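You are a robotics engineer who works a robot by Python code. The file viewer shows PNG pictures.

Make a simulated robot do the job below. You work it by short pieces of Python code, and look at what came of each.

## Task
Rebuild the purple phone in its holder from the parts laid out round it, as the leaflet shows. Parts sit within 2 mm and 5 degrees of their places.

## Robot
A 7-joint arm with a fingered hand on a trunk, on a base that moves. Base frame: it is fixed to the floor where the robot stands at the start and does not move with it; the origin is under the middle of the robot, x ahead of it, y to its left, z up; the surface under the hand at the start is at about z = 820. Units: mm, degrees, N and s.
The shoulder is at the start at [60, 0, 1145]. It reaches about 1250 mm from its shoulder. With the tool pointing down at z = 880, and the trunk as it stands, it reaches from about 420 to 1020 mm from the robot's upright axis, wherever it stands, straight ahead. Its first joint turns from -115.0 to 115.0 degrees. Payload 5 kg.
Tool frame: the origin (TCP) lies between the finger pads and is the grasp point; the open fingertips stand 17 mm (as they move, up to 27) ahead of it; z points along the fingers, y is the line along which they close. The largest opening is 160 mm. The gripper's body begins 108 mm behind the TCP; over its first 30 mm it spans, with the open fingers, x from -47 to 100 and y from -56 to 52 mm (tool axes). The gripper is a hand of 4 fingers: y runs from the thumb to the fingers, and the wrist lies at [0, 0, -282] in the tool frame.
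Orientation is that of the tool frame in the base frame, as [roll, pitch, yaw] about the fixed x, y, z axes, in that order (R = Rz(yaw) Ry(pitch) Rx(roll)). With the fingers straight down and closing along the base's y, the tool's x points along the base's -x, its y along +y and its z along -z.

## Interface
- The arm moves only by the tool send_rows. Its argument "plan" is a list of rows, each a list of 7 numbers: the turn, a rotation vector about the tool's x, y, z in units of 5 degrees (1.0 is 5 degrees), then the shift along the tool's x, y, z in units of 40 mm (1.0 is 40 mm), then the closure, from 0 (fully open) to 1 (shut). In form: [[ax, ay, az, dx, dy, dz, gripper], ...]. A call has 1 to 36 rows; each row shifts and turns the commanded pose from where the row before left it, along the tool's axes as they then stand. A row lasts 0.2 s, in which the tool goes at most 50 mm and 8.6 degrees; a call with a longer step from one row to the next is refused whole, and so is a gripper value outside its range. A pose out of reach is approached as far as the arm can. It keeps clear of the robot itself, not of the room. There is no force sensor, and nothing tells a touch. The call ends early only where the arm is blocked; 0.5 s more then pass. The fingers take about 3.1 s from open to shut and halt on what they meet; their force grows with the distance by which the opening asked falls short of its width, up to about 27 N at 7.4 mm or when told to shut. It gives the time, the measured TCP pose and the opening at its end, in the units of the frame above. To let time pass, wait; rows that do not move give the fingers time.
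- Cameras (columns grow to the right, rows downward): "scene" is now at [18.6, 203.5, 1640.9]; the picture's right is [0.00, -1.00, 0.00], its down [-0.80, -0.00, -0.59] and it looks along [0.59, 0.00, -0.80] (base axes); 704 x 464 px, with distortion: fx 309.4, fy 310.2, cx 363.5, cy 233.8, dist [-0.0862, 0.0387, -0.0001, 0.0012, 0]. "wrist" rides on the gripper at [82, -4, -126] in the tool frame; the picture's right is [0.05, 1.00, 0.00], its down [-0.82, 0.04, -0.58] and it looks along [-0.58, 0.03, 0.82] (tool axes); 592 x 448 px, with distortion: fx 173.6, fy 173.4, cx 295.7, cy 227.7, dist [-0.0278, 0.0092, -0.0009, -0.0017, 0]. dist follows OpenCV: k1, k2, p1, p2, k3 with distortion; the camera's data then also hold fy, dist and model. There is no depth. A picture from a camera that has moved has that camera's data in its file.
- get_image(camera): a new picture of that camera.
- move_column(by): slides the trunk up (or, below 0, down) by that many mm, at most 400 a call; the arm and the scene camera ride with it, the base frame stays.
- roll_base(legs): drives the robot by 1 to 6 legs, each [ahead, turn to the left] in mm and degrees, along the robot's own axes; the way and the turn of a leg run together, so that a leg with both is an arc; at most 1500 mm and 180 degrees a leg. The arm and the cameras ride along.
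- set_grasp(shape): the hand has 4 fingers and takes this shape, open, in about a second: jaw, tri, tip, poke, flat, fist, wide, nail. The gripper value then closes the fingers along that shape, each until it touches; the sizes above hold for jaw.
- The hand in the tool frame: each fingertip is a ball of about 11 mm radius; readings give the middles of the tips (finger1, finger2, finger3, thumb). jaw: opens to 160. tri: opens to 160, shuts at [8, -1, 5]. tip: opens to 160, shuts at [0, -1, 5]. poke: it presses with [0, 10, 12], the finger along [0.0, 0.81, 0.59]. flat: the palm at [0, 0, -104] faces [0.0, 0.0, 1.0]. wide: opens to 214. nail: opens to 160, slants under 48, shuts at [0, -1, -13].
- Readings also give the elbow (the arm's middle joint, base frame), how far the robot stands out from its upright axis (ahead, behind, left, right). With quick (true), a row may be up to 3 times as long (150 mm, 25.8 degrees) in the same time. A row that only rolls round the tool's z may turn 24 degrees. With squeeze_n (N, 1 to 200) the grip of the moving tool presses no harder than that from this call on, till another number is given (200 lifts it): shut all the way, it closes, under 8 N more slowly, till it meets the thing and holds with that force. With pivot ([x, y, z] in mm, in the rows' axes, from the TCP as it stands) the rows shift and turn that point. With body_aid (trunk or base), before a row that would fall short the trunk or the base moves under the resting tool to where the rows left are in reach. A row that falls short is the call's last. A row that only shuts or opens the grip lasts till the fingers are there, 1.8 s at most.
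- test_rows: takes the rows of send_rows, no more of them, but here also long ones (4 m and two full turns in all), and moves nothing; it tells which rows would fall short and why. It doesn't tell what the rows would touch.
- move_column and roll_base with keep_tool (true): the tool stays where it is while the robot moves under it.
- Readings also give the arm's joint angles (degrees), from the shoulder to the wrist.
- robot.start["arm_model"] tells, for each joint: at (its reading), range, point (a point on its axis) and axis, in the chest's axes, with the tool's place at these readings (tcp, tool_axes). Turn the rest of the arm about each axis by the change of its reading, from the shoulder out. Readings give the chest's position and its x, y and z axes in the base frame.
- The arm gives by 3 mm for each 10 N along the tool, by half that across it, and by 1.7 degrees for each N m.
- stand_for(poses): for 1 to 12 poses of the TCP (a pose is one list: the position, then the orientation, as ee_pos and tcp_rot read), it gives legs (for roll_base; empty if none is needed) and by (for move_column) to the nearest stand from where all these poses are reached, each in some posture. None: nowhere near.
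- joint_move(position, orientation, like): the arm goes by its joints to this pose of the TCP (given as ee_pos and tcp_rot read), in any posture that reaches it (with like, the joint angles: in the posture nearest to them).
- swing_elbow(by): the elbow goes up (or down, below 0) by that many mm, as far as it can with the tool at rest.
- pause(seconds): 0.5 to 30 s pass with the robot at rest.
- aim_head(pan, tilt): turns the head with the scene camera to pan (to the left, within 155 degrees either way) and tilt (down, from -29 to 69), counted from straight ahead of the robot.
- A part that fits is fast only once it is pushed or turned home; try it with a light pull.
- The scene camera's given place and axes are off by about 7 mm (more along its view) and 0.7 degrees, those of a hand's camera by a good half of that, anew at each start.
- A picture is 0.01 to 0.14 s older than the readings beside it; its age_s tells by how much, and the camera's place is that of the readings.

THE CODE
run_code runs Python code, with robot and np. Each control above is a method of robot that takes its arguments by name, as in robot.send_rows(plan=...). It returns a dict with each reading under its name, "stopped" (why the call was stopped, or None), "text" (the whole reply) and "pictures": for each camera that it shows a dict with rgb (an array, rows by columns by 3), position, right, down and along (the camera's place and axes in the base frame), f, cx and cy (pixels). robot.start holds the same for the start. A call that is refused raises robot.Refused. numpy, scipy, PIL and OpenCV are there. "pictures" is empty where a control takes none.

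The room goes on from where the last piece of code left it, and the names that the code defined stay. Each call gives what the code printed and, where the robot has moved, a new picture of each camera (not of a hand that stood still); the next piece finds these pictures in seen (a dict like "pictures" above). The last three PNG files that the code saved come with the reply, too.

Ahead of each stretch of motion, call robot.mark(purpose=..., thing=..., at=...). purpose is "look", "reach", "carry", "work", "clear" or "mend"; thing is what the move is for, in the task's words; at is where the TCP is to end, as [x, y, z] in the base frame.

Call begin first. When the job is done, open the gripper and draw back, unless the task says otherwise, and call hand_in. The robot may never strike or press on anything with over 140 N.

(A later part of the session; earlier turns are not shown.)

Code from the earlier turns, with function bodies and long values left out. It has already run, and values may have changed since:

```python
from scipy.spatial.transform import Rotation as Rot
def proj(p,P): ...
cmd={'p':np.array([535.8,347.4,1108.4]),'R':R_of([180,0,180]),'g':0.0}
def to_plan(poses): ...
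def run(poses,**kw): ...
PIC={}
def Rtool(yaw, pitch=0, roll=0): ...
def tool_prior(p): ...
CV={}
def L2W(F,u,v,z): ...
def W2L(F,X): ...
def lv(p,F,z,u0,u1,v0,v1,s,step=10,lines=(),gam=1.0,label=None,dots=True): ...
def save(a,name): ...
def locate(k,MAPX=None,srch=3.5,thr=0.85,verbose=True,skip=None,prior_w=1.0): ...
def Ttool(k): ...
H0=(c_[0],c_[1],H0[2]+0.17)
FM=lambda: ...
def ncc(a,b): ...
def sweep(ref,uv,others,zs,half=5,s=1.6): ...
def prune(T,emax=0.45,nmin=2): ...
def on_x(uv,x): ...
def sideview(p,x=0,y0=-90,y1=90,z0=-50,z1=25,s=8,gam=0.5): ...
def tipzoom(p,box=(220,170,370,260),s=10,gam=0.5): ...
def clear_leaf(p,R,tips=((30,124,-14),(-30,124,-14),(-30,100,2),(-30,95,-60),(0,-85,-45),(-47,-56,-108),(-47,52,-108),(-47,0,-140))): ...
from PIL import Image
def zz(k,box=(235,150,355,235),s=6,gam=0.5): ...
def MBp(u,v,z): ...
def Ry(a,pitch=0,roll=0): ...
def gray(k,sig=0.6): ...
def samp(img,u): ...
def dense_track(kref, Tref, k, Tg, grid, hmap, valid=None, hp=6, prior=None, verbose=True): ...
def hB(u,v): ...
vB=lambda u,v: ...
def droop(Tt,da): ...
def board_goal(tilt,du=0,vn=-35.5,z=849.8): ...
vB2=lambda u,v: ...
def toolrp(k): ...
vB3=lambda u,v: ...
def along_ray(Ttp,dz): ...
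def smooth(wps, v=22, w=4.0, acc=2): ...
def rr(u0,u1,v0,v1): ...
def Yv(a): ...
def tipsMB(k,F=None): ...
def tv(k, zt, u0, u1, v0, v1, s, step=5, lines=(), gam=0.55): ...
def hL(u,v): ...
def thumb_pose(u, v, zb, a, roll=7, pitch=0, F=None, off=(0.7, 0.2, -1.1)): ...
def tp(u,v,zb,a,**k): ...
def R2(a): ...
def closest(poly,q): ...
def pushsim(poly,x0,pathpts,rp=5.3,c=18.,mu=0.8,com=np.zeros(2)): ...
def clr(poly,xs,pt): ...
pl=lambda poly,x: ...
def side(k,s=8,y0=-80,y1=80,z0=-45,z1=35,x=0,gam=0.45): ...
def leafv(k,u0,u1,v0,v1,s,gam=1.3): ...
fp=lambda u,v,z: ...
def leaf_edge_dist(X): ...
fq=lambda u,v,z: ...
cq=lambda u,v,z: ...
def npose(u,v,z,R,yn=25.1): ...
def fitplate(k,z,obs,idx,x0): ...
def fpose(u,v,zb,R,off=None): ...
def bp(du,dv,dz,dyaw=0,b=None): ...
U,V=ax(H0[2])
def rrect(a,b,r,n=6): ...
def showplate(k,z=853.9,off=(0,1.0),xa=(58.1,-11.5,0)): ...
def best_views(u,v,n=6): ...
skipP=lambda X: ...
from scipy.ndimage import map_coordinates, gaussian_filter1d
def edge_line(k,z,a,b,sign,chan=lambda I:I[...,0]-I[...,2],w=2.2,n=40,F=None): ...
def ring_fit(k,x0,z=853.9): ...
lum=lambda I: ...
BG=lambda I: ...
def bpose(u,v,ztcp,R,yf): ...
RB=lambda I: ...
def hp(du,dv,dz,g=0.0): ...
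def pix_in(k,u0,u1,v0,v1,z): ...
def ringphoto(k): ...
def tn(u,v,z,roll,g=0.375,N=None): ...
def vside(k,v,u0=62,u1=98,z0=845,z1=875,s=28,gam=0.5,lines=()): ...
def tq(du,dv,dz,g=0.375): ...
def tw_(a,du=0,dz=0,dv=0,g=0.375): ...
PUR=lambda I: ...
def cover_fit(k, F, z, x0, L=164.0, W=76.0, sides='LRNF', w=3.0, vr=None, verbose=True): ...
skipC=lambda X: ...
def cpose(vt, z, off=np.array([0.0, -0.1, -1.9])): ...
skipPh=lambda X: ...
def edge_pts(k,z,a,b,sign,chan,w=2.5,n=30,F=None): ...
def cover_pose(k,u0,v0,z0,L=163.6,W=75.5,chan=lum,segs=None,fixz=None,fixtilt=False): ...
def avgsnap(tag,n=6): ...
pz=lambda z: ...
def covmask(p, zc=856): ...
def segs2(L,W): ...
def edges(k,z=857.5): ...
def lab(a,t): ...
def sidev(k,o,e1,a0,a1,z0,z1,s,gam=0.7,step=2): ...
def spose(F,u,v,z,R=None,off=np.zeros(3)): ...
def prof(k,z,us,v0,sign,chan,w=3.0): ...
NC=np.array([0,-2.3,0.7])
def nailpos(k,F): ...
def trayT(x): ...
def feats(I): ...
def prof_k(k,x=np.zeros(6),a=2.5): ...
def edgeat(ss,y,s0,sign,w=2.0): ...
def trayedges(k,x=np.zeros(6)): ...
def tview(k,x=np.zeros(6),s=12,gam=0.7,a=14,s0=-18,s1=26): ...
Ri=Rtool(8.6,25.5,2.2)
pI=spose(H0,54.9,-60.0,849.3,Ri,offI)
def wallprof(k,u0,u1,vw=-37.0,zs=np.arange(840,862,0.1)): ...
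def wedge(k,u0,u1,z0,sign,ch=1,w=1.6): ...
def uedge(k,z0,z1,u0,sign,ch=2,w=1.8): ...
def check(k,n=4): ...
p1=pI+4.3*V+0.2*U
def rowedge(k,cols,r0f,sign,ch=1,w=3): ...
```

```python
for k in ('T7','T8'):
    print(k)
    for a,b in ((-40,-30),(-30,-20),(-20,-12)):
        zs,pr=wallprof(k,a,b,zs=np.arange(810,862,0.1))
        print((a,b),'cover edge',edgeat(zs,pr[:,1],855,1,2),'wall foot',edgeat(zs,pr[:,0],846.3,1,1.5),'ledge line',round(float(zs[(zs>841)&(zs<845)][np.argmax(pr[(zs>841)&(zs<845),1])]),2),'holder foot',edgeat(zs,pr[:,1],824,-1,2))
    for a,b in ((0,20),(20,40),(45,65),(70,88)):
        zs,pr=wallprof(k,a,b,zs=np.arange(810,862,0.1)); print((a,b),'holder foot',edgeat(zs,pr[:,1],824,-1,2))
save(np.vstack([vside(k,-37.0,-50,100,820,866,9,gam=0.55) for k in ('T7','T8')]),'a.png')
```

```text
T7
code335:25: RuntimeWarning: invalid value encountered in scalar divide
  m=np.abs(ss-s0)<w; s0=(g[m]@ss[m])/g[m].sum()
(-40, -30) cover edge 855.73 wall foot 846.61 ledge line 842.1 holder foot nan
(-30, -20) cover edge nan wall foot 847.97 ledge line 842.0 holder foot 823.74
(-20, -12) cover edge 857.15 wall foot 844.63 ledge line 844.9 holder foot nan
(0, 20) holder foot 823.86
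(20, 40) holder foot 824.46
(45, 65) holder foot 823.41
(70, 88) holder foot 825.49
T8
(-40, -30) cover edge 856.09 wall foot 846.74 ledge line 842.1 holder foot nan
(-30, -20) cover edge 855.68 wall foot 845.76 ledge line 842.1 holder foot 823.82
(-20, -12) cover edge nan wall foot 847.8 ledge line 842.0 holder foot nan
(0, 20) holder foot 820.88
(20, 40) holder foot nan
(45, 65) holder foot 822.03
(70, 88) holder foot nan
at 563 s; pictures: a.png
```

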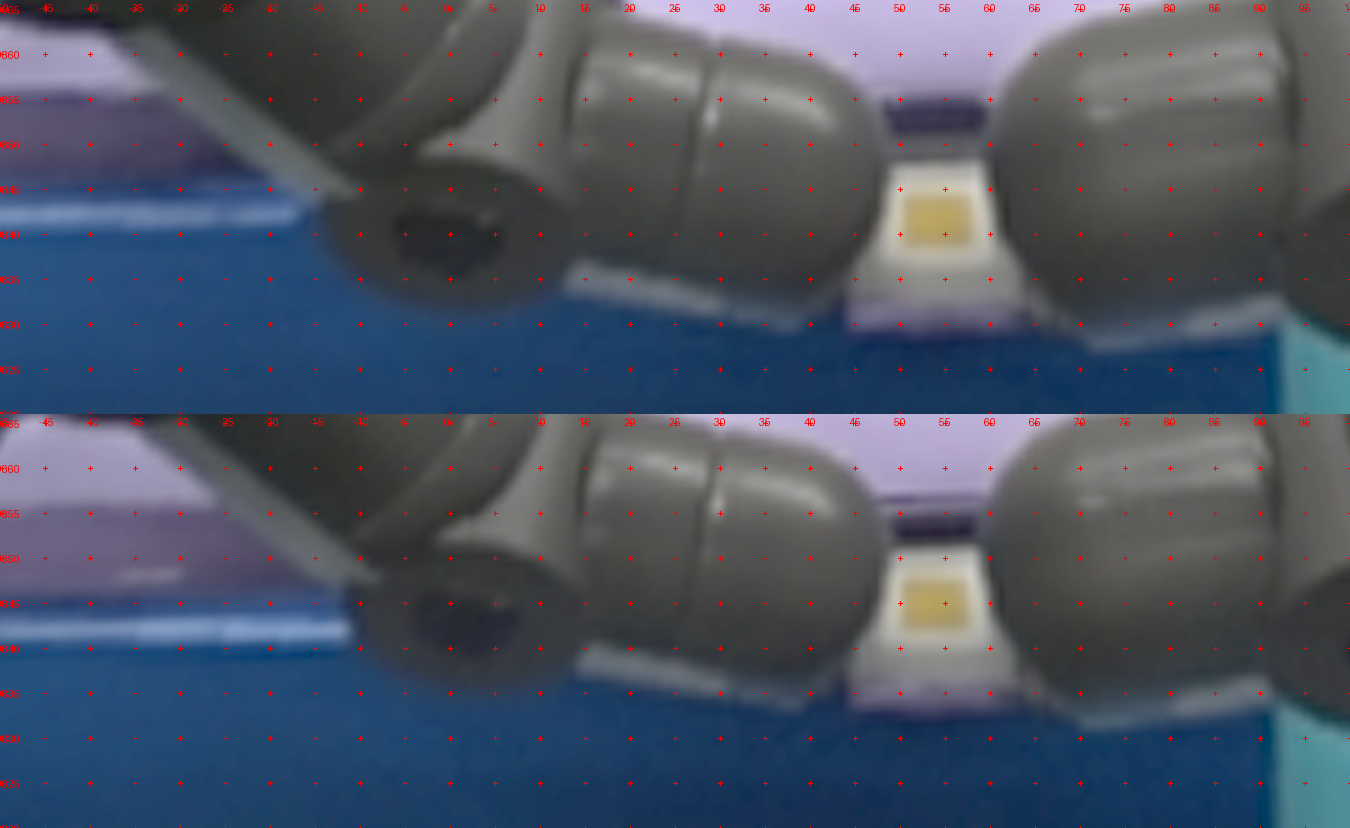

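```python
p2=p1-0.2*V+0.5*U+np.array([0,0,-0.65])
r=run([(p2,Ri,0.99)])
def ledge(k):
    zs,pr=wallprof(k,-50,-22,zs=np.arange(838,846,0.05)); y=pr[:,1]-np.percentile(pr[:,1],40); y=np.clip(y,0,None)**2; return round(float(y@zs/y.sum()),2)
check('T9'); print([ledge(k) for k in ('T7','T8','T9')])
save(np.hstack([vside(k,-37.0,40,70,835,860,15,gam=0.55) for k in ('T7','T8','T9')]),'a.png')
print(PIC['T9']['rgb'][222:236,283:292,1])
```

```text
t 563.7 pos [487.8, 216.9, 850.5] rot [178.1, 25.6, -171.2] err [0.7 1.2 0.4] [-0.3 -0.1  0.1] open 7.4 stopped None
nail mid [ 55.95 -54.57 849.5 ] read [ 55.8  -54.84 849.89] {'cap': -11.79, 'card': -6.54, 'g0': -3.61, 'g1': 4.09, 'c1': 10.35, 'fr': 10.96}
cover 856.94 front 850.0 below cover 6.94 g1 846.08 g0 840.77 gold u 55.0
[842.06, 842.04, 842.08]
[[141 125 122 119 120 120 117 129 154]
 [157 150 145 142 141 139 137 145 147]
 [133 129 126 124 125 125 124 128 116]
 [106 104 104 101 102 103 105 108  96]
 [ 66  67  67  64  64  64  64  66  62]
 [ 25  26  25  24  24  24  24  30  40]
 [ 16  18  18  17  17  18  19  19  26]
 [ 15  19  19  19  19  20  22  20  22]
 [ 40  34  25  24  26  26  28  28  27]
 [ 97  76  51  46  48  48  49  48  48]
 [ 70  60  58  56  58  60  60  60  60]
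 [108 110 113 114 114 113 112 111 109]
 [116 119 122 122 121 120 119 119 119]
 [118 120 120 121 121 121 120 120 120]]
at 564 s; pictures: scene, wrist, a.png
```

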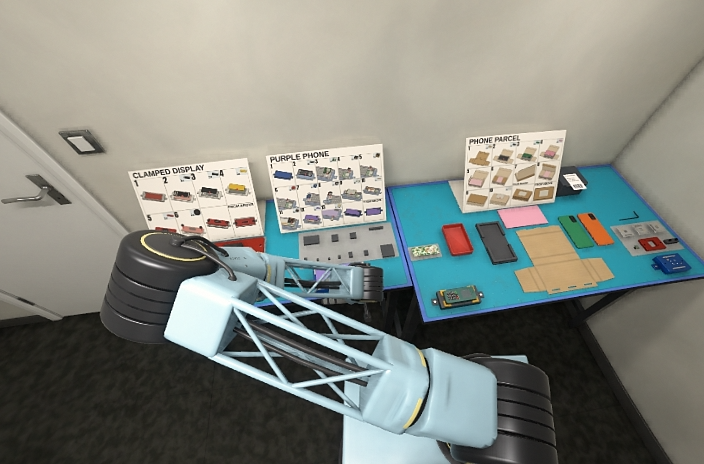

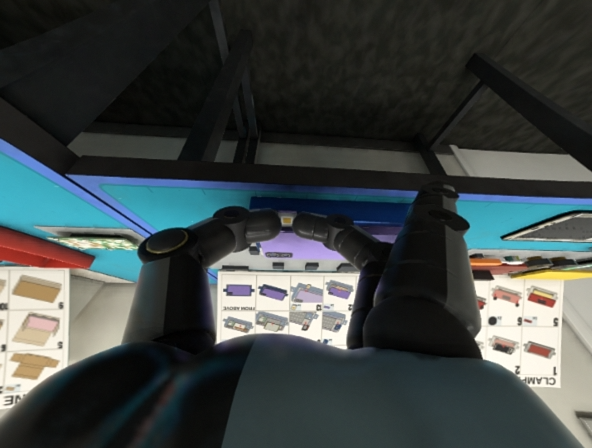

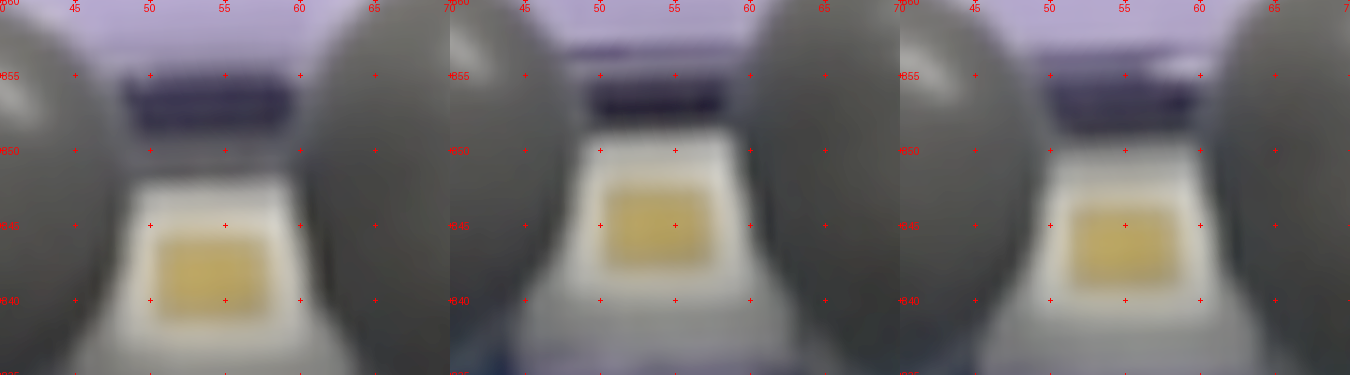

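```python
robot.mark(purpose='work',thing='SIM tray',at=[float(x) for x in p2+9*V])
p3=p2+2.5*V-0.25*U+np.array([0,0,0.15])
r=run([(p2+(p3-p2)*f,Ri,0.99) for f in (0.25,0.6,1.0)])
check('T10'); print(ledge('T10'), r['fingertips'])
save(np.hstack([vside(k,-37.0,40,70,835,860,15,gam=0.55) for k in ('T8','T9','T10')]),'a.png')
save(np.hstack([tview(k) for k in ('T7','T8','T9','T10')]),'b.png')
```

```text
t 564.6 pos [488.7, 217.6, 851.1] rot [178.1, 25.6, -171.2] err [-0.8  1.3  0.9] [-0.3 -0.1  0.1] open 7.4 stopped None
nail mid [ 55.41 -53.26 850.46] read [ 55.32 -53.4  850.77] {'cap': -12.07, 'card': -6.6, 'g0': -3.62, 'g1': 4.15, 'c1': 8.15, 'fr': 9.02}
cover 854.74 front 850.28 below cover 4.46 g1 847.84 g0 842.53 gold u 54.46
841.56 [[29.9, 113.9, -5.1], [-0.4, 13.5, -12.3], [-29.7, 111.4, -3.9], [0.2, -17.3, -14.0]]
at 565 s; pictures: scene, wrist, a.png, b.png
```

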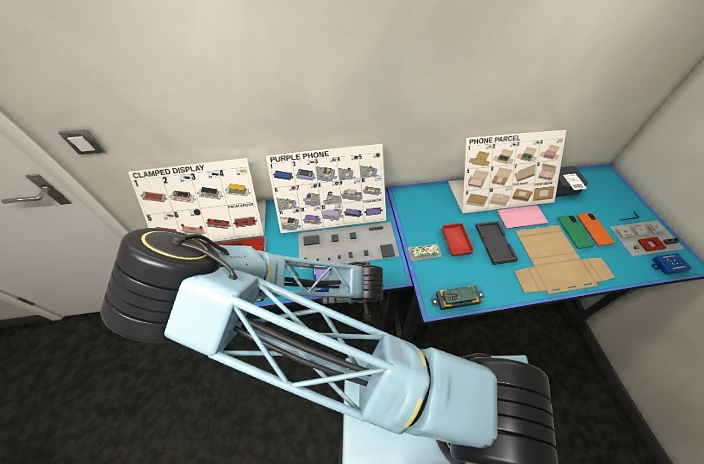

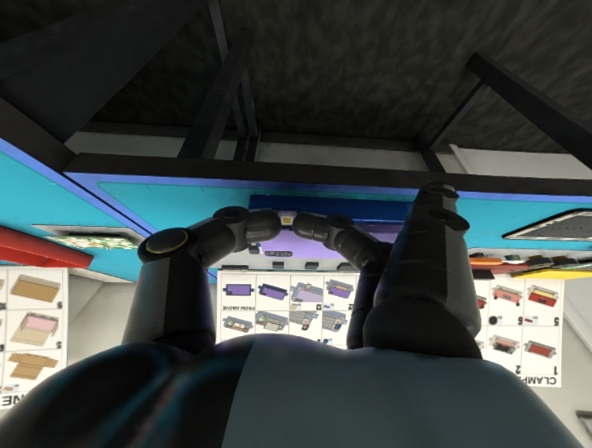

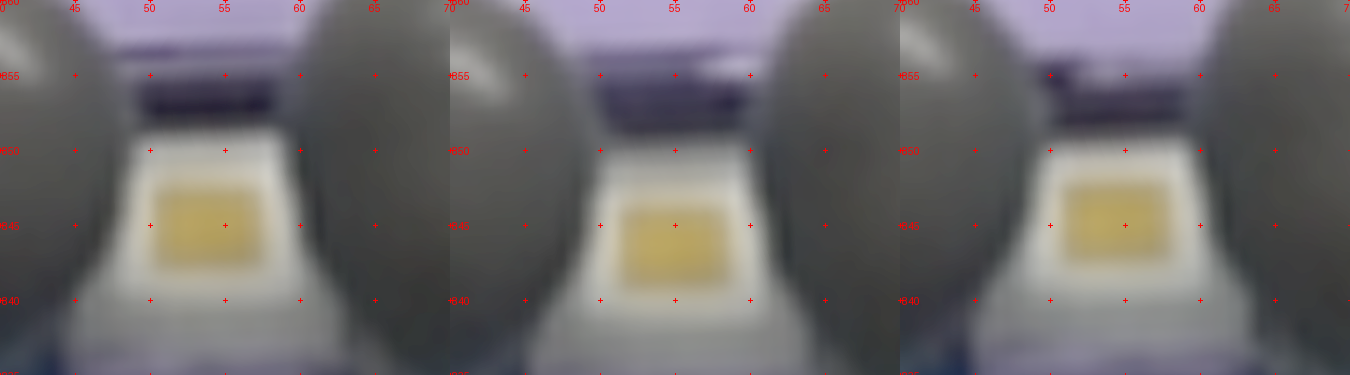

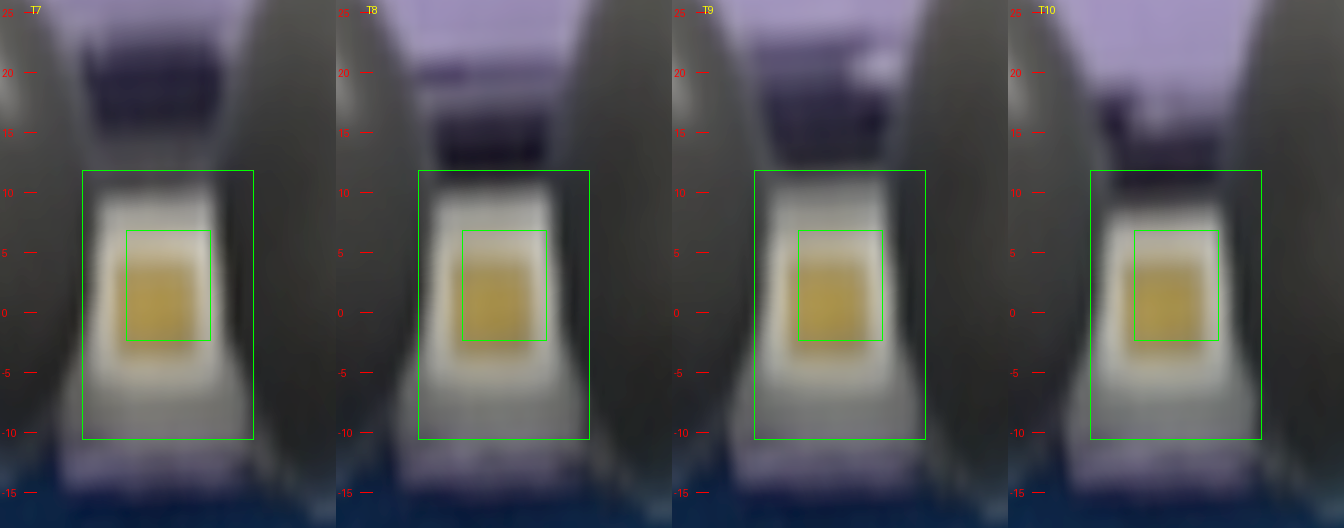

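```python
p4=p3+8.3*V+np.array([0,0,-0.35])
r=run([(p3+(p4-p3)*f,Ri,0.99) for f in (0.1,0.25,0.45,0.65,0.85,1.0)])
p=avgsnap('T11',4); covmask(p); locate('T11',skip=skipPh); print('nail mid',nailpos('T11',H0),trayedges('T11')); print(tipsMB('T11',H0)); print(ledge('T11'))
save(np.hstack([vside(k,-37.0,35,75,835,865,15,gam=0.55) for k in ('T10','T11')]),'a.png')
save(np.hstack([tview(k) for k in ('T9','T10','T11')]),'b.png')
```

```text
t 566.2 pos [498.5, 218.9, 850.5] rot [178.1, 25.6, -171.2] err [0.8 1.4 0.6] [-0.3 -0.1  0.1] open 7.4 stopped None
T11 n 68 med 0.15 corr [-0.01  0.    0.06  0.42  0.57 -0.79] sd [0.34 0.59 0.54] tcp [498.07 219.69 849.75] vs cmd [ 0.36  2.15 -0.11] [-0.23 -0.1   0.06]
nail mid [ 54.91 -43.65 849.05] {'cap': -11.95, 'card': -6.22, 'g0': -3.4, 'g1': 9.3, 'c1': nan, 'fr': nan}
[array([-60.8, -75.6, 844.9]), array([ 39.6, -49.2, 861.4]), array([-58.7, -21.3, 869.5]), array([ 70.4, -49.8, 861.8])]
841.8
at 566 s; pictures: scene, wrist, a.png, b.png
```

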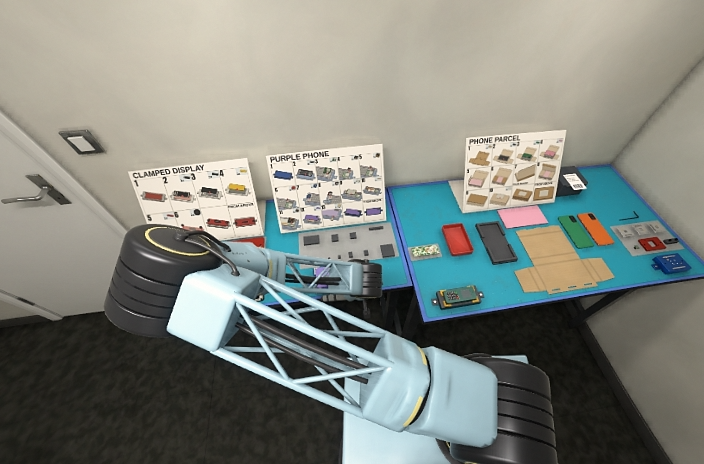

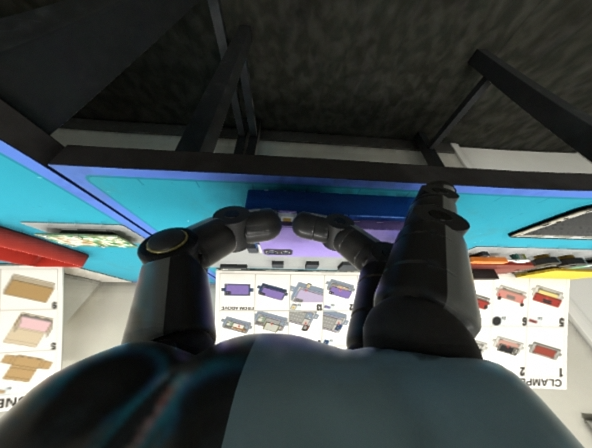

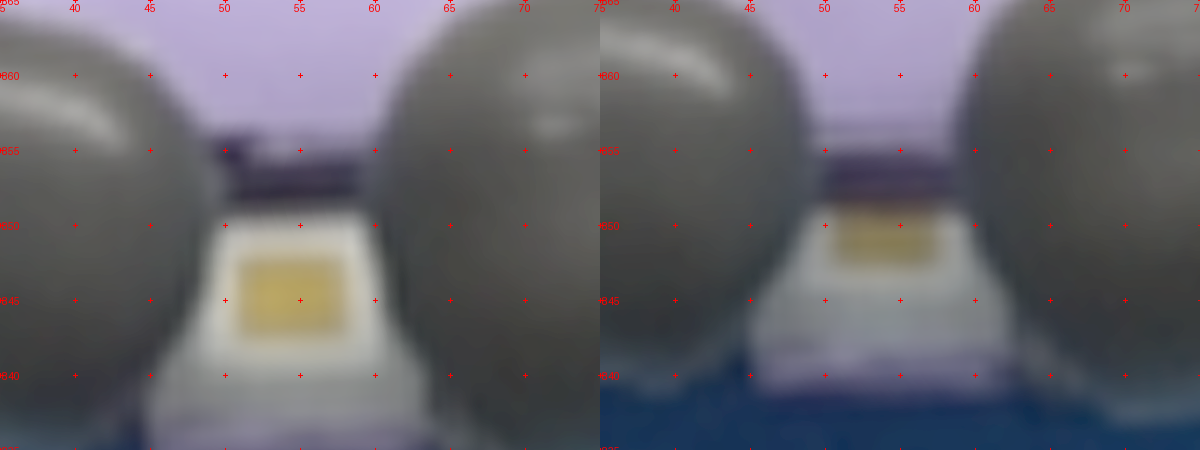

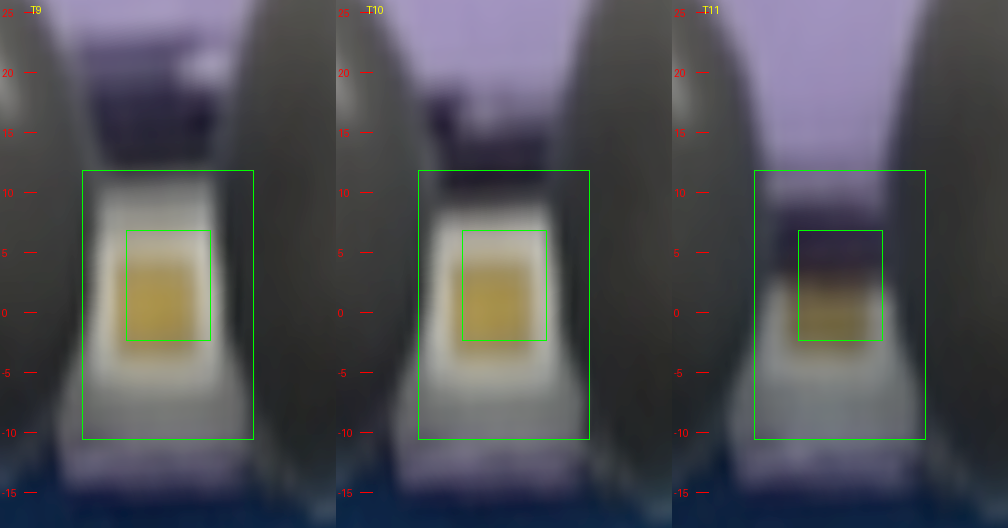

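```python
p5=p4-0.6*V; p6=p4-16*V+np.array([0,0,3.])
robot.mark(purpose='clear',thing='SIM tray',at=[float(x) for x in p6])
r=run([(p4,Ri,0.95),(p4-0.3*V,Ri,0.92),(p5,Ri,0.905),(p5,Ri,0.905)],squeeze_n=3)
print(r['fingertips'])
p=avgsnap('T12',3); covmask(p); locate('T12',skip=skipPh); print('nail mid',nailpos('T12',H0))
save(np.hstack([vside(k,-37.0,35,75,835,865,15,gam=0.55) for k in ('T11','T12')]),'a.png')
```

```text
t 567.9 pos [498.5, 219.0, 850.4] rot [178.1, 25.6, -171.2] err [1.4 1.5 0.5] [-0.3 -0.1  0.1] open 14.2 stopped None
[[30.2, 123.4, -13.9], [-0.2, 18.1, -11.1], [-29.9, 124.7, -15.6], [0.5, -19.4, -14.2]]
T12 n 67 med 0.12 corr [ 0.    0.05  0.09 -0.51  0.15 -0.42] sd [0.33 0.52 0.54] tcp [497.06 219.42 849.98] vs cmd [-0.05  1.96  0.12] [-0.21 -0.05  0.09]
nail mid [ 55.03 -44.69 849.28]
at 568 s; pictures: scene, wrist, a.png
```

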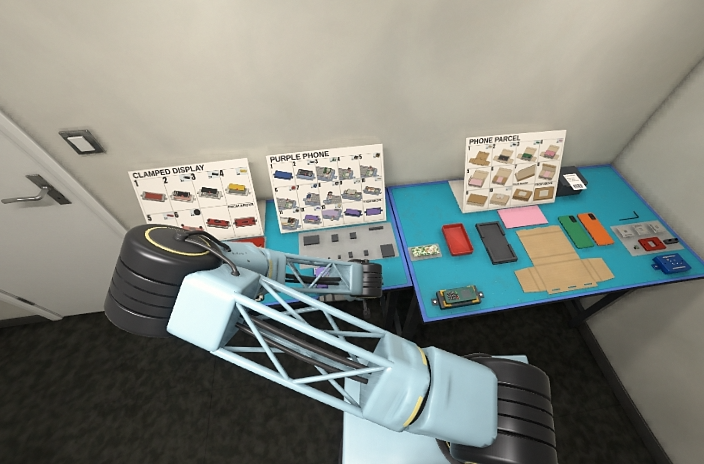

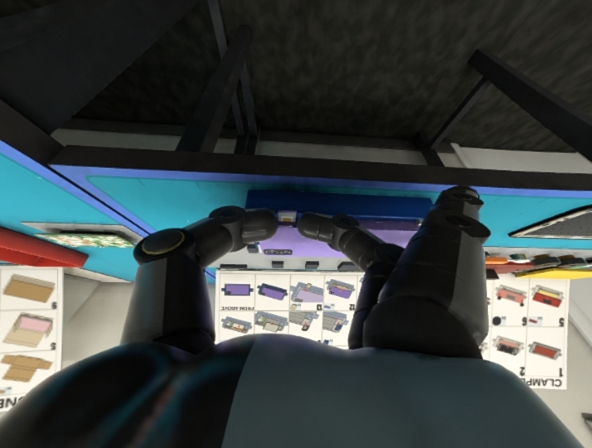

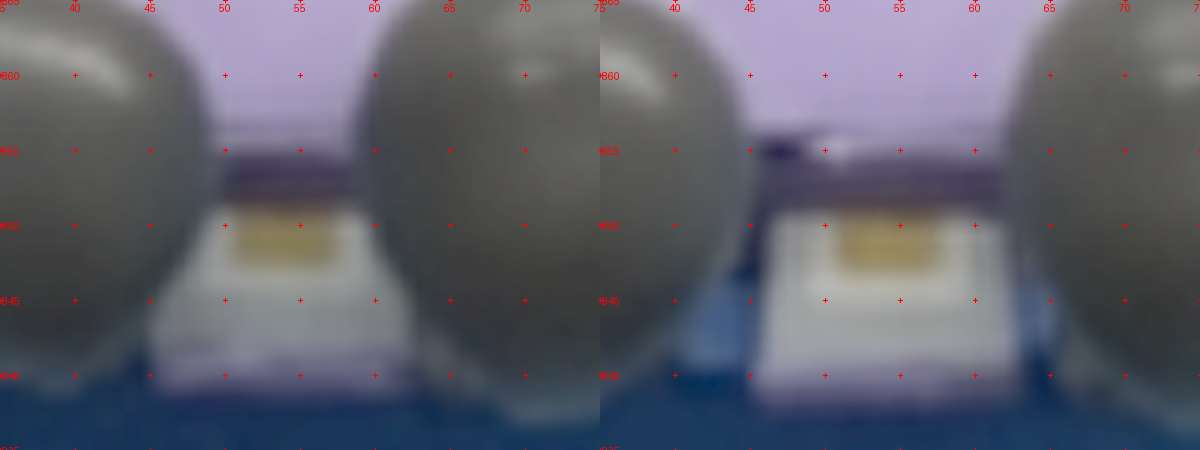

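```python
Rb=Rtool(98.6,0,-20)
FN=np.array([0,17.0,0.7])
offB=np.array([0.0,-1.7,-0.3])
def npose(u,v,z,R=None,off=None): 
    R=Rb if R is None else R
    return L2W(H0,u,v,z)-R@FN+(offB if off is None else off)
from scipy.spatial.transform import Slerp
sl=Slerp([0,1],Rot.from_matrix([Ri,Rb])); Rm=lambda f:sl(f).as_matrix()
pend=npose(54.5,-55,849.0)
wps=[(spose(H0,56,-47.8,856,Ri,offB),Ri,0.90),(spose(H0,55.5,-47,864,Rm(.15),offB),Rm(.15),0.83),(spose(H0,55,-42,865,Rm(.6),offB),Rm(.6),0.75),(npose(54.5,-56.5,856),Rm(.97),0.78),(pend,Rb,0.8125)]
P=smooth(wps,v=6,w=7,acc=2)
for p_,R_,g_ in P:
    w_=160*(1-g_)
    print(round(w_),[np.round(W2L(H0,p_+R_@np.array(t))).tolist() for t in ((0,w_/2+2,0.7),(0,-w_/2-4.4,0.7),(0,-w_/2-12.7,-14),(30,124,-14),(-30,124,-14))])
print(robot.test_rows(plan=to_plan(P+[(npose(54.5,-32,851),Rb,0.8125)]))['text'][:400])
```

```text
15 [[45.0, -46.0, 851.0], [67.0, -46.0, 851.0], [76.0, -52.0, 864.0], [-68.0, -82.0, 856.0], [-68.0, -28.0, 882.0]]
16 [[45.0, -48.0, 855.0], [68.0, -48.0, 854.0], [77.0, -54.0, 867.0], [-68.0, -84.0, 859.0], [-68.0, -30.0, 885.0]]
20 [[43.0, -49.0, 860.0], [69.0, -47.0, 860.0], [78.0, -53.0, 873.0], [-66.0, -91.0, 862.0], [-70.0, -37.0, 887.0]]
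26 [[40.0, -51.0, 863.0], [72.0, -44.0, 864.0], [81.0, -48.0, 878.0], [-59.0, -107.0, 858.0], [-72.0, -54.0, 883.0]]
30 [[39.0, -53.0, 862.0], [73.0, -41.0, 866.0], [82.0, -45.0, 880.0], [-51.0, -119.0, 853.0], [-71.0, -68.0, 877.0]]
33 [[38.0, -55.0, 861.0], [74.0, -38.0, 867.0], [82.0, -40.0, 881.0], [-42.0, -130.0, 849.0], [-69.0, -81.0, 871.0]]
36 [[38.0, -57.0, 860.0], [74.0, -35.0, 868.0], [81.0, -36.0, 883.0], [-31.0, -139.0, 844.0], [-64.0, -94.0, 865.0]]
38 [[39.0, -58.0, 859.0], [73.0, -31.0, 869.0], [80.0, -32.0, 885.0], [-19.0, -148.0, 841.0], [-58.0, -106.0, 860.0]]
39 [[41.0, -60.0, 859.0], [72.0, -28.0, 870.0], [78.0, -28.0, 886.0], [-6.0, -154.0, 838.0], [-50.0, -117.0, 855.0]]
40 [[42.0, -61.0, 858.0], [70.0, -25.0, 871.0], [75.0, -25.0, 887.0], [8.0, -160.0, 836.0], [-41.0, -128.0, 850.0]]
40 [[45.0, -61.0, 857.0], [67.0, -23.0, 871.0], [71.0, -22.0, 888.0], [24.0, -164.0, 834.0], [-29.0, -138.0, 846.0]]
39 [[48.0, -62.0, 857.0], [64.0, -22.0, 871.0], [67.0, -20.0, 888.0], [42.0, -167.0, 833.0], [-15.0, -148.0, 841.0]]
38 [[51.0, -61.0, 856.0], [61.0, -21.0, 871.0], [63.0, -18.0, 888.0], [59.0, -167.0, 832.0], [0.0, -155.0, 838.0]]
37 [[54.0, -60.0, 855.0], [58.0, -20.0, 870.0], [59.0, -18.0, 887.0], [73.0, -165.0, 832.0], [14.0, -160.0, 835.0]]
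35 [[56.0, -59.0, 854.0], [57.0, -20.0, 868.0], [57.0, -17.0, 885.0], [82.0, -163.0, 832.0], [22.0, -161.0, 833.0]]
32 [[56.0, -57.0, 851.0], [56.0, -21.0, 864.0], [56.0, -18.0, 881.0], [85.0, -161.0, 828.0], [25.0, -161.0, 828.0]]
30 [[56.0, -55.0, 849.0], [56.0, -21.0, 861.0], [56.0, -18.0, 878.0], [87.0, -161.0, 826.0], [27.0, -161.0, 826.0]]
every row is in reach
fingertips at the last pose, as now bent (base frame): [[411.0, 174.0, 828.0], [505.0, 219.0, 862.0], [400.0, 233.0, 829.0], [539.0, 224.0, 878.0]]
at 568 s; pictures: scene, wrist
```

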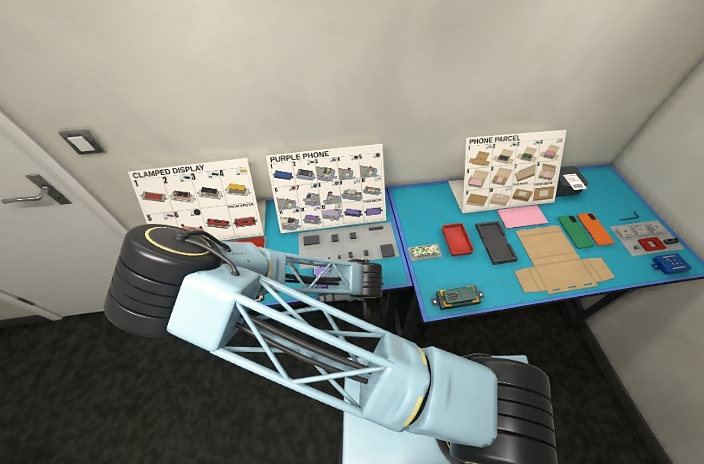

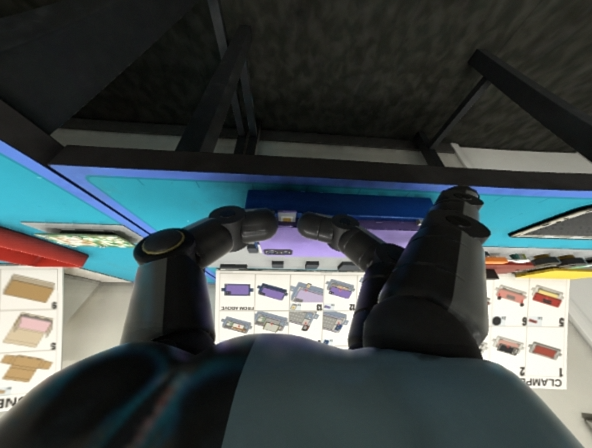

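```python
pend=npose(54.5,-56.5,849.0)
wps[-2]=(npose(54.5,-58,856),Rm(.97),0.78); wps[-1]=(pend,Rb,0.8125)
robot.mark(purpose='reach',thing='SIM tray',at=[float(x) for x in pend])
r=run(smooth(wps,v=6,w=7,acc=2),squeeze_n=27); print(r['fingertips'],r['joint angles'])
p=avgsnap('T13',5); covmask(p); Xs,us=locate('T13',skip=skipPh); print(tipsMB('T13',H0))
def fnail(k):
    f=np.array(PIC[k]['fingertips'][1]); return np.round(W2L(H0,(Ttool(k)@np.r_[0,f[1]-8.3,f[2]+12.7,1])[:3]),2)
print('finger nail',fnail('T13'),'cam',np.round(W2L(H0,CV['T13']['position'])))
save(zz('T13',(260,170,360,250),12,0.6),'b.png')
save(lv('T13',H0,849,35,95,-70,-25,20,step=5,gam=0.6),'a.png')
```

```text
Traceback (most recent call last):
  File "code350", line 4, in <module>
    r=run(smooth(wps,v=6,w=7,acc=2),squeeze_n=27); print(r['fingertips'],r['joint angles'])
  File "code4", line 34, in run
    r=robot.send_rows(plan=to_plan(ch),**kw)
Refused: row 4 steps farther than a row can; nothing moved
at 568 s; pictures: scene, wrist
```

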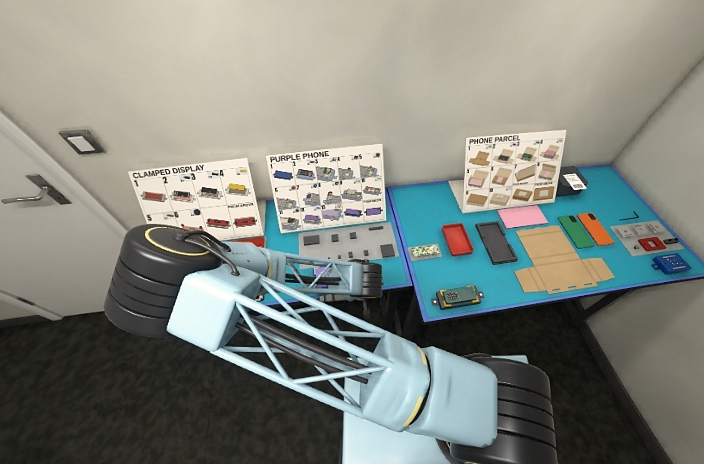

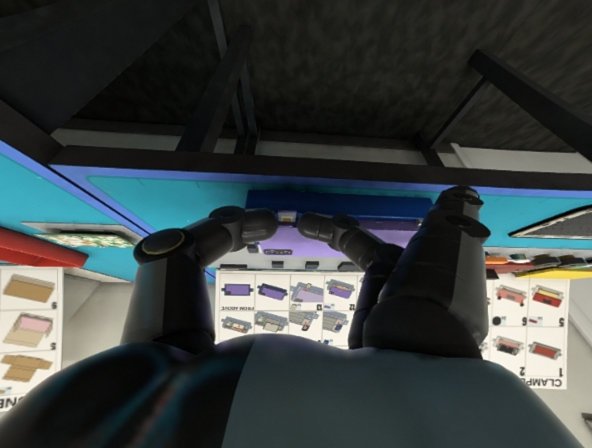

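```python
r=run(smooth(wps,v=6,w=5.8,acc=2),squeeze_n=27); print(r['fingertips'],r['joint angles'])
p=avgsnap('T13',5); covmask(p); Xs,us=locate('T13',skip=skipPh); print(tipsMB('T13',H0))
def fnail(k):
    f=np.array(PIC[k]['fingertips'][1]); return np.round(W2L(H0,(Ttool(k)@np.r_[0,f[1]-8.3,f[2]+12.7,1])[:3]),2)
print('finger nail',fnail('T13'),'cam',np.round(W2L(H0,CV['T13']['position'])))
save(zz('T13',(260,170,360,250),12,0.6),'b.png')
save(lv('T13',H0,849,35,95,-70,-25,20,step=5,gam=0.6),'a.png')
```

```text
t 572.4 pos [500.2, 219.0, 857.1] rot [-160.0, -0.1, -81.6] err [-1.3  2.3  1.9] [-0.1 -0.  -0.2] open 28.7 stopped None
[[29.9, 120.7, -11.2], [0.3, 21.8, -13.3], [-30.3, 119.8, -10.4], [0.0, -26.8, -14.8]] [-90.7, 86.6, -63.5, 137.0, -53.1, -59.8, -65.5]
T13 n 50 med 0.19 corr [-0.18  0.12  0.04  0.8  -0.   -0.56] sd [0.33 0.28 0.29] tcp [500.74 217.18 856.51] vs cmd [-0.79  0.49  1.34] [-0.36  0.09 -0.14]
[array([  85.8, -159. ,  826.2]), array([ 55.8, -66.7, 861.6]), array([  25.6, -158. ,  825.4]), array([ 55.3, -21.5, 879.5])]
finger nail [ 55.56 -54.63 852.49] cam [134. -86. 975.]
at 572 s; pictures: scene, wrist, b.png, a.png
```

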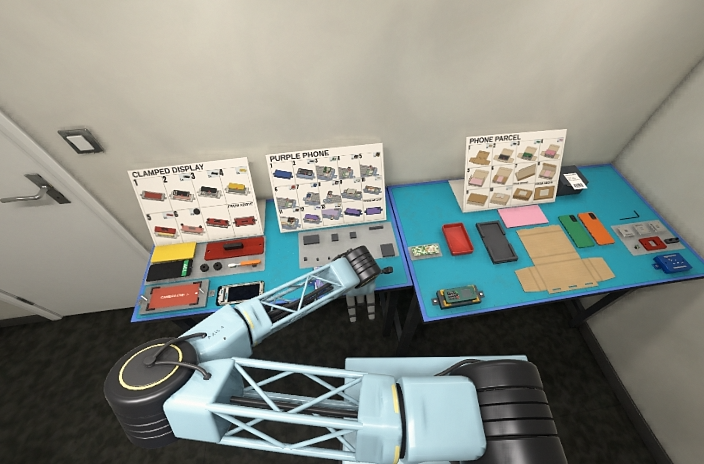

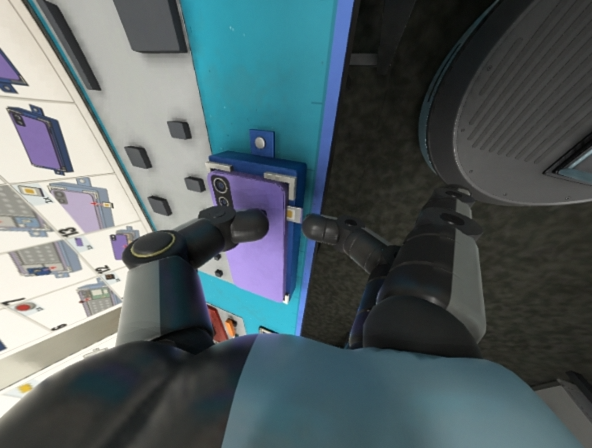

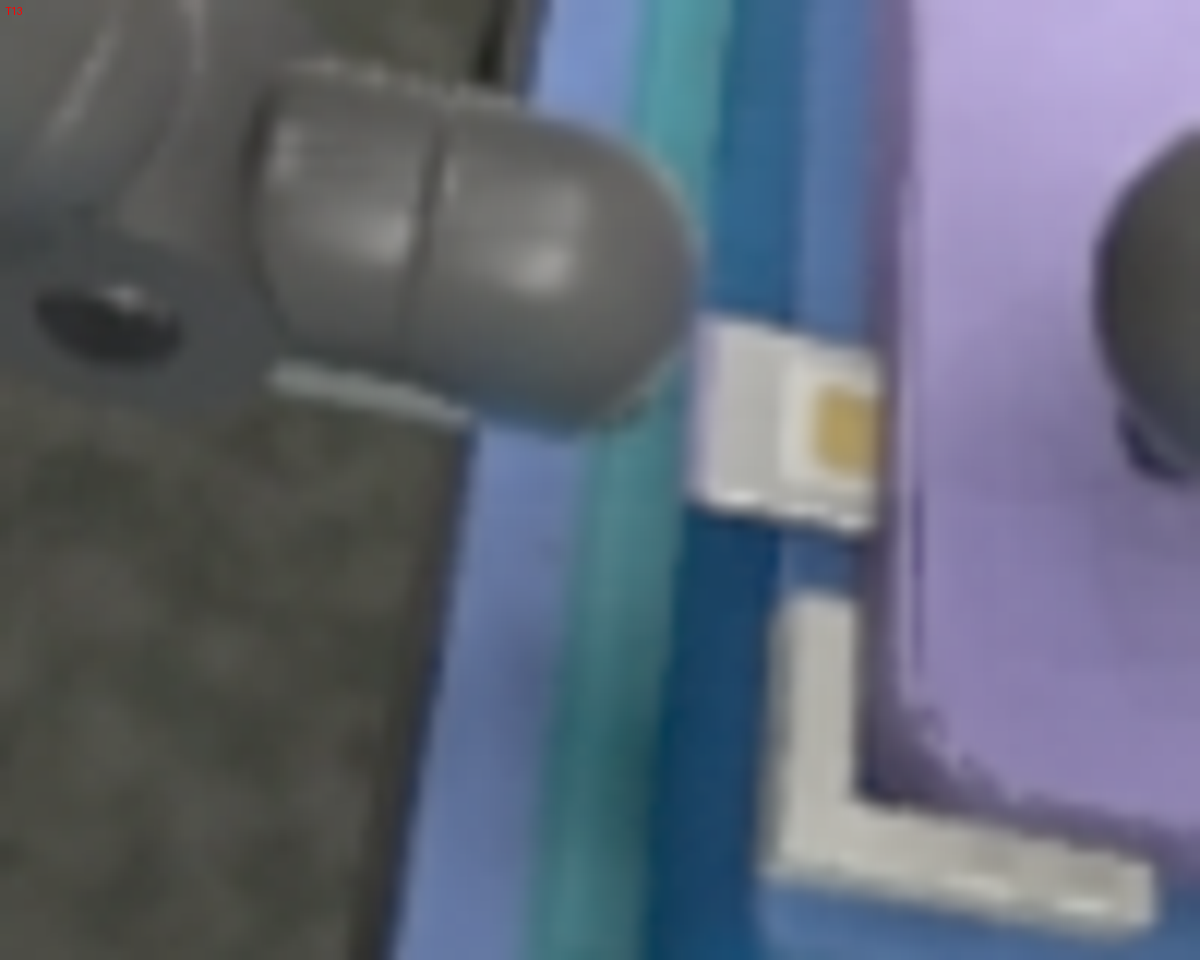

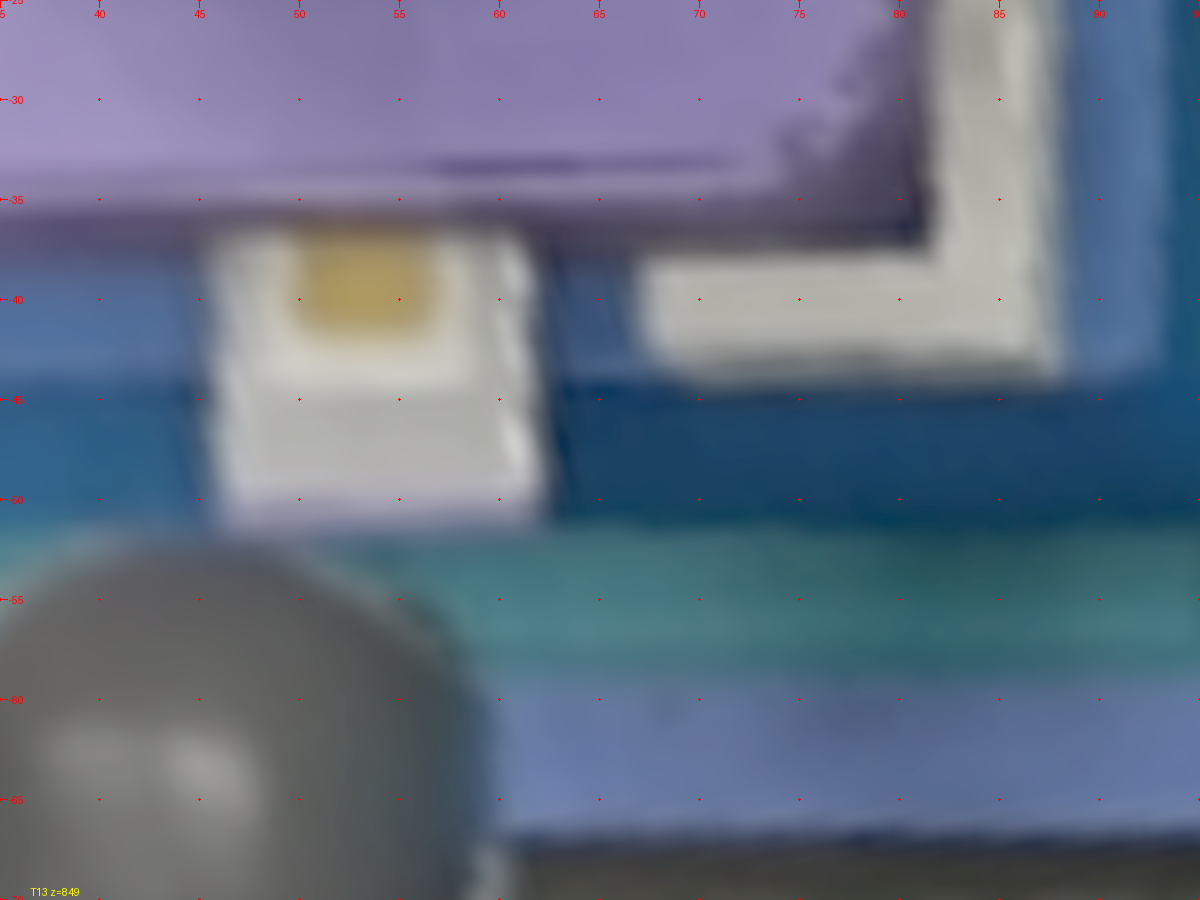

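```python
q0=cmd['p'].copy()
q1=q0-0.9*U+np.array([0,0,-3.6])
robot.mark(purpose='work',thing='SIM tray',at=[float(x) for x in q1+18*V])
q2=q1+7.0*V+np.array([0,0,0.15])
r=run([(q0+(q1-q0)*0.5,Rb,0.8125),(q1,Rb,0.8125),(q1+1.5*V,Rb,0.8125),(q1+3.5*V,Rb,0.8125),(q1+5.5*V,Rb,0.8125),(q2,Rb,0.8125)]); print(r['fingertips'])
p=avgsnap('T14',4); covmask(p); Xs,us=locate('T14',skip=skipPh)
print('finger nail',fnail('T14'))
save(np.vstack([lv(k,H0,849,35,95,-62,-28,18,step=5,gam=0.6) for k in ('T13','T14')]),'a.png')
```

```text
t 574.0 pos [508.4, 220.8, 852.3] rot [-159.9, -0.3, -81.7] err [0.1 2.2 0.6] [-0.3 -0.1 -0.3] open 29.8 stopped None
[[30.2, 122.5, -13.1], [0.2, 25.0, -12.2], [-29.4, 124.6, -15.5], [0.4, -27.8, -13.9]]
T14 n 52 med 0.2 corr [-0.05  0.02  0.07 -0.14 -0.76  0.42] sd [0.24 0.27 0.21] tcp [508.15 218.31 852.39] vs cmd [-0.19 -0.28  0.67] [-0.34 -0.02 -0.2 ]
finger nail [ 55.52 -49.76 846.22]
at 574 s; pictures: scene, wrist, a.png
```

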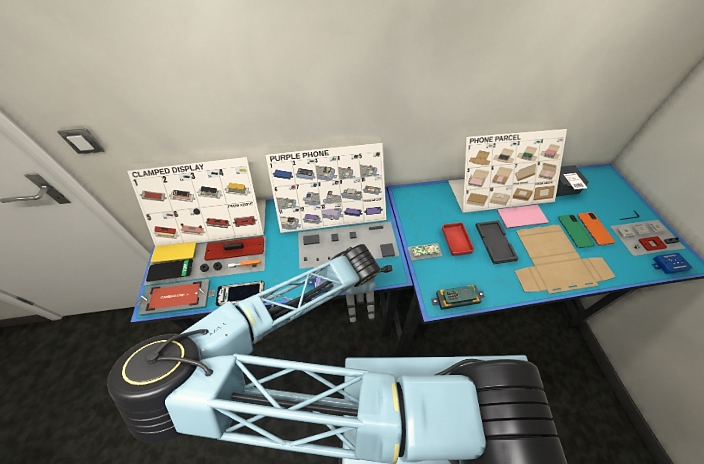

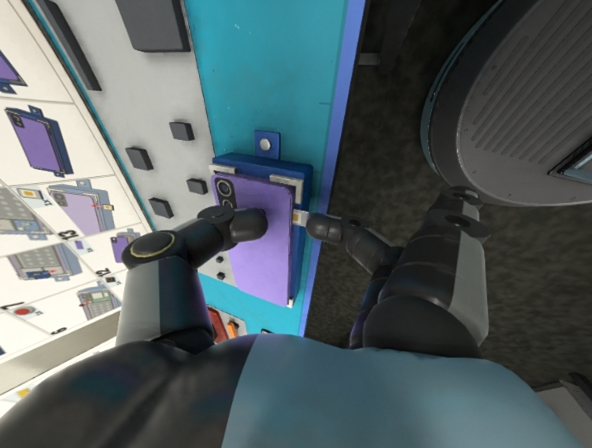

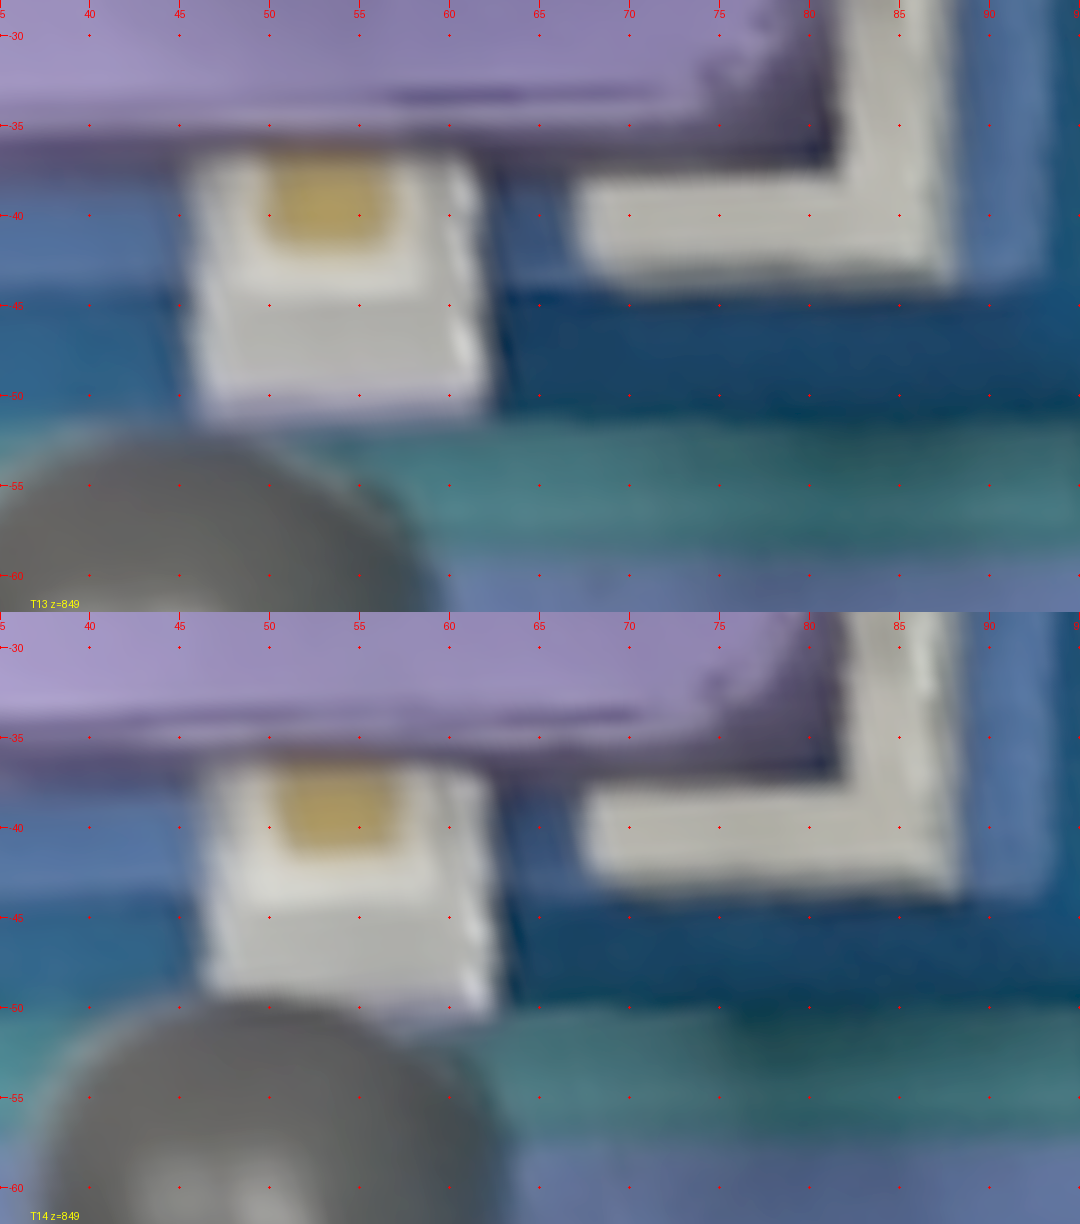

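```python
robot.mark(purpose='mend',thing='SIM tray',at=[float(x) for x in q2+np.array([0,0,2.5])])
q3=q2-3.3*V-0.6*U+np.array([0,0,0.6]); q4=q3+np.array([0,0,2.0]); q5=q4+5.5*V+np.array([0,0,0.2])
r=run([(q2-2*V,Rb,0.8125),(q3,Rb,0.8125),(q4,Rb,0.8125),(q4+1*V,Rb,0.8125),(q4+2.5*V,Rb,0.8125),(q4+4*V,Rb,0.8125),(q5,Rb,0.8125)]); print(r['fingertips'])
p=avgsnap('T15',4); covmask(p); Xs,us=locate('T15',skip=skipPh)
print('finger nail',fnail('T15'))
save(np.vstack([lv(k,H0,849,35,95,-62,-28,18,step=5,gam=0.6) for k in ('T14','T15')]),'a.png')
```

```text
t 575.6 pos [510.7, 221.5, 854.2] rot [-160.0, -0.2, -81.5] err [ 0.3  2.  -0.3] [-0.2 -0.  -0.1] open 29.8 stopped None
[[30.2, 122.5, -13.1], [0.2, 25.0, -12.2], [-29.4, 124.6, -15.5], [0.4, -27.8, -13.9]]
T15 n 50 med 0.17 corr [-0.12 -0.12  0.03 -0.25 -0.73 -0.07] sd [0.26 0.29 0.22] tcp [510.44 219.6  854.43] vs cmd [ 0.02  0.09 -0.09] [-0.33 -0.09 -0.16]
finger nail [ 54.59 -47.29 848.24]
at 576 s; pictures: scene, wrist, a.png
```

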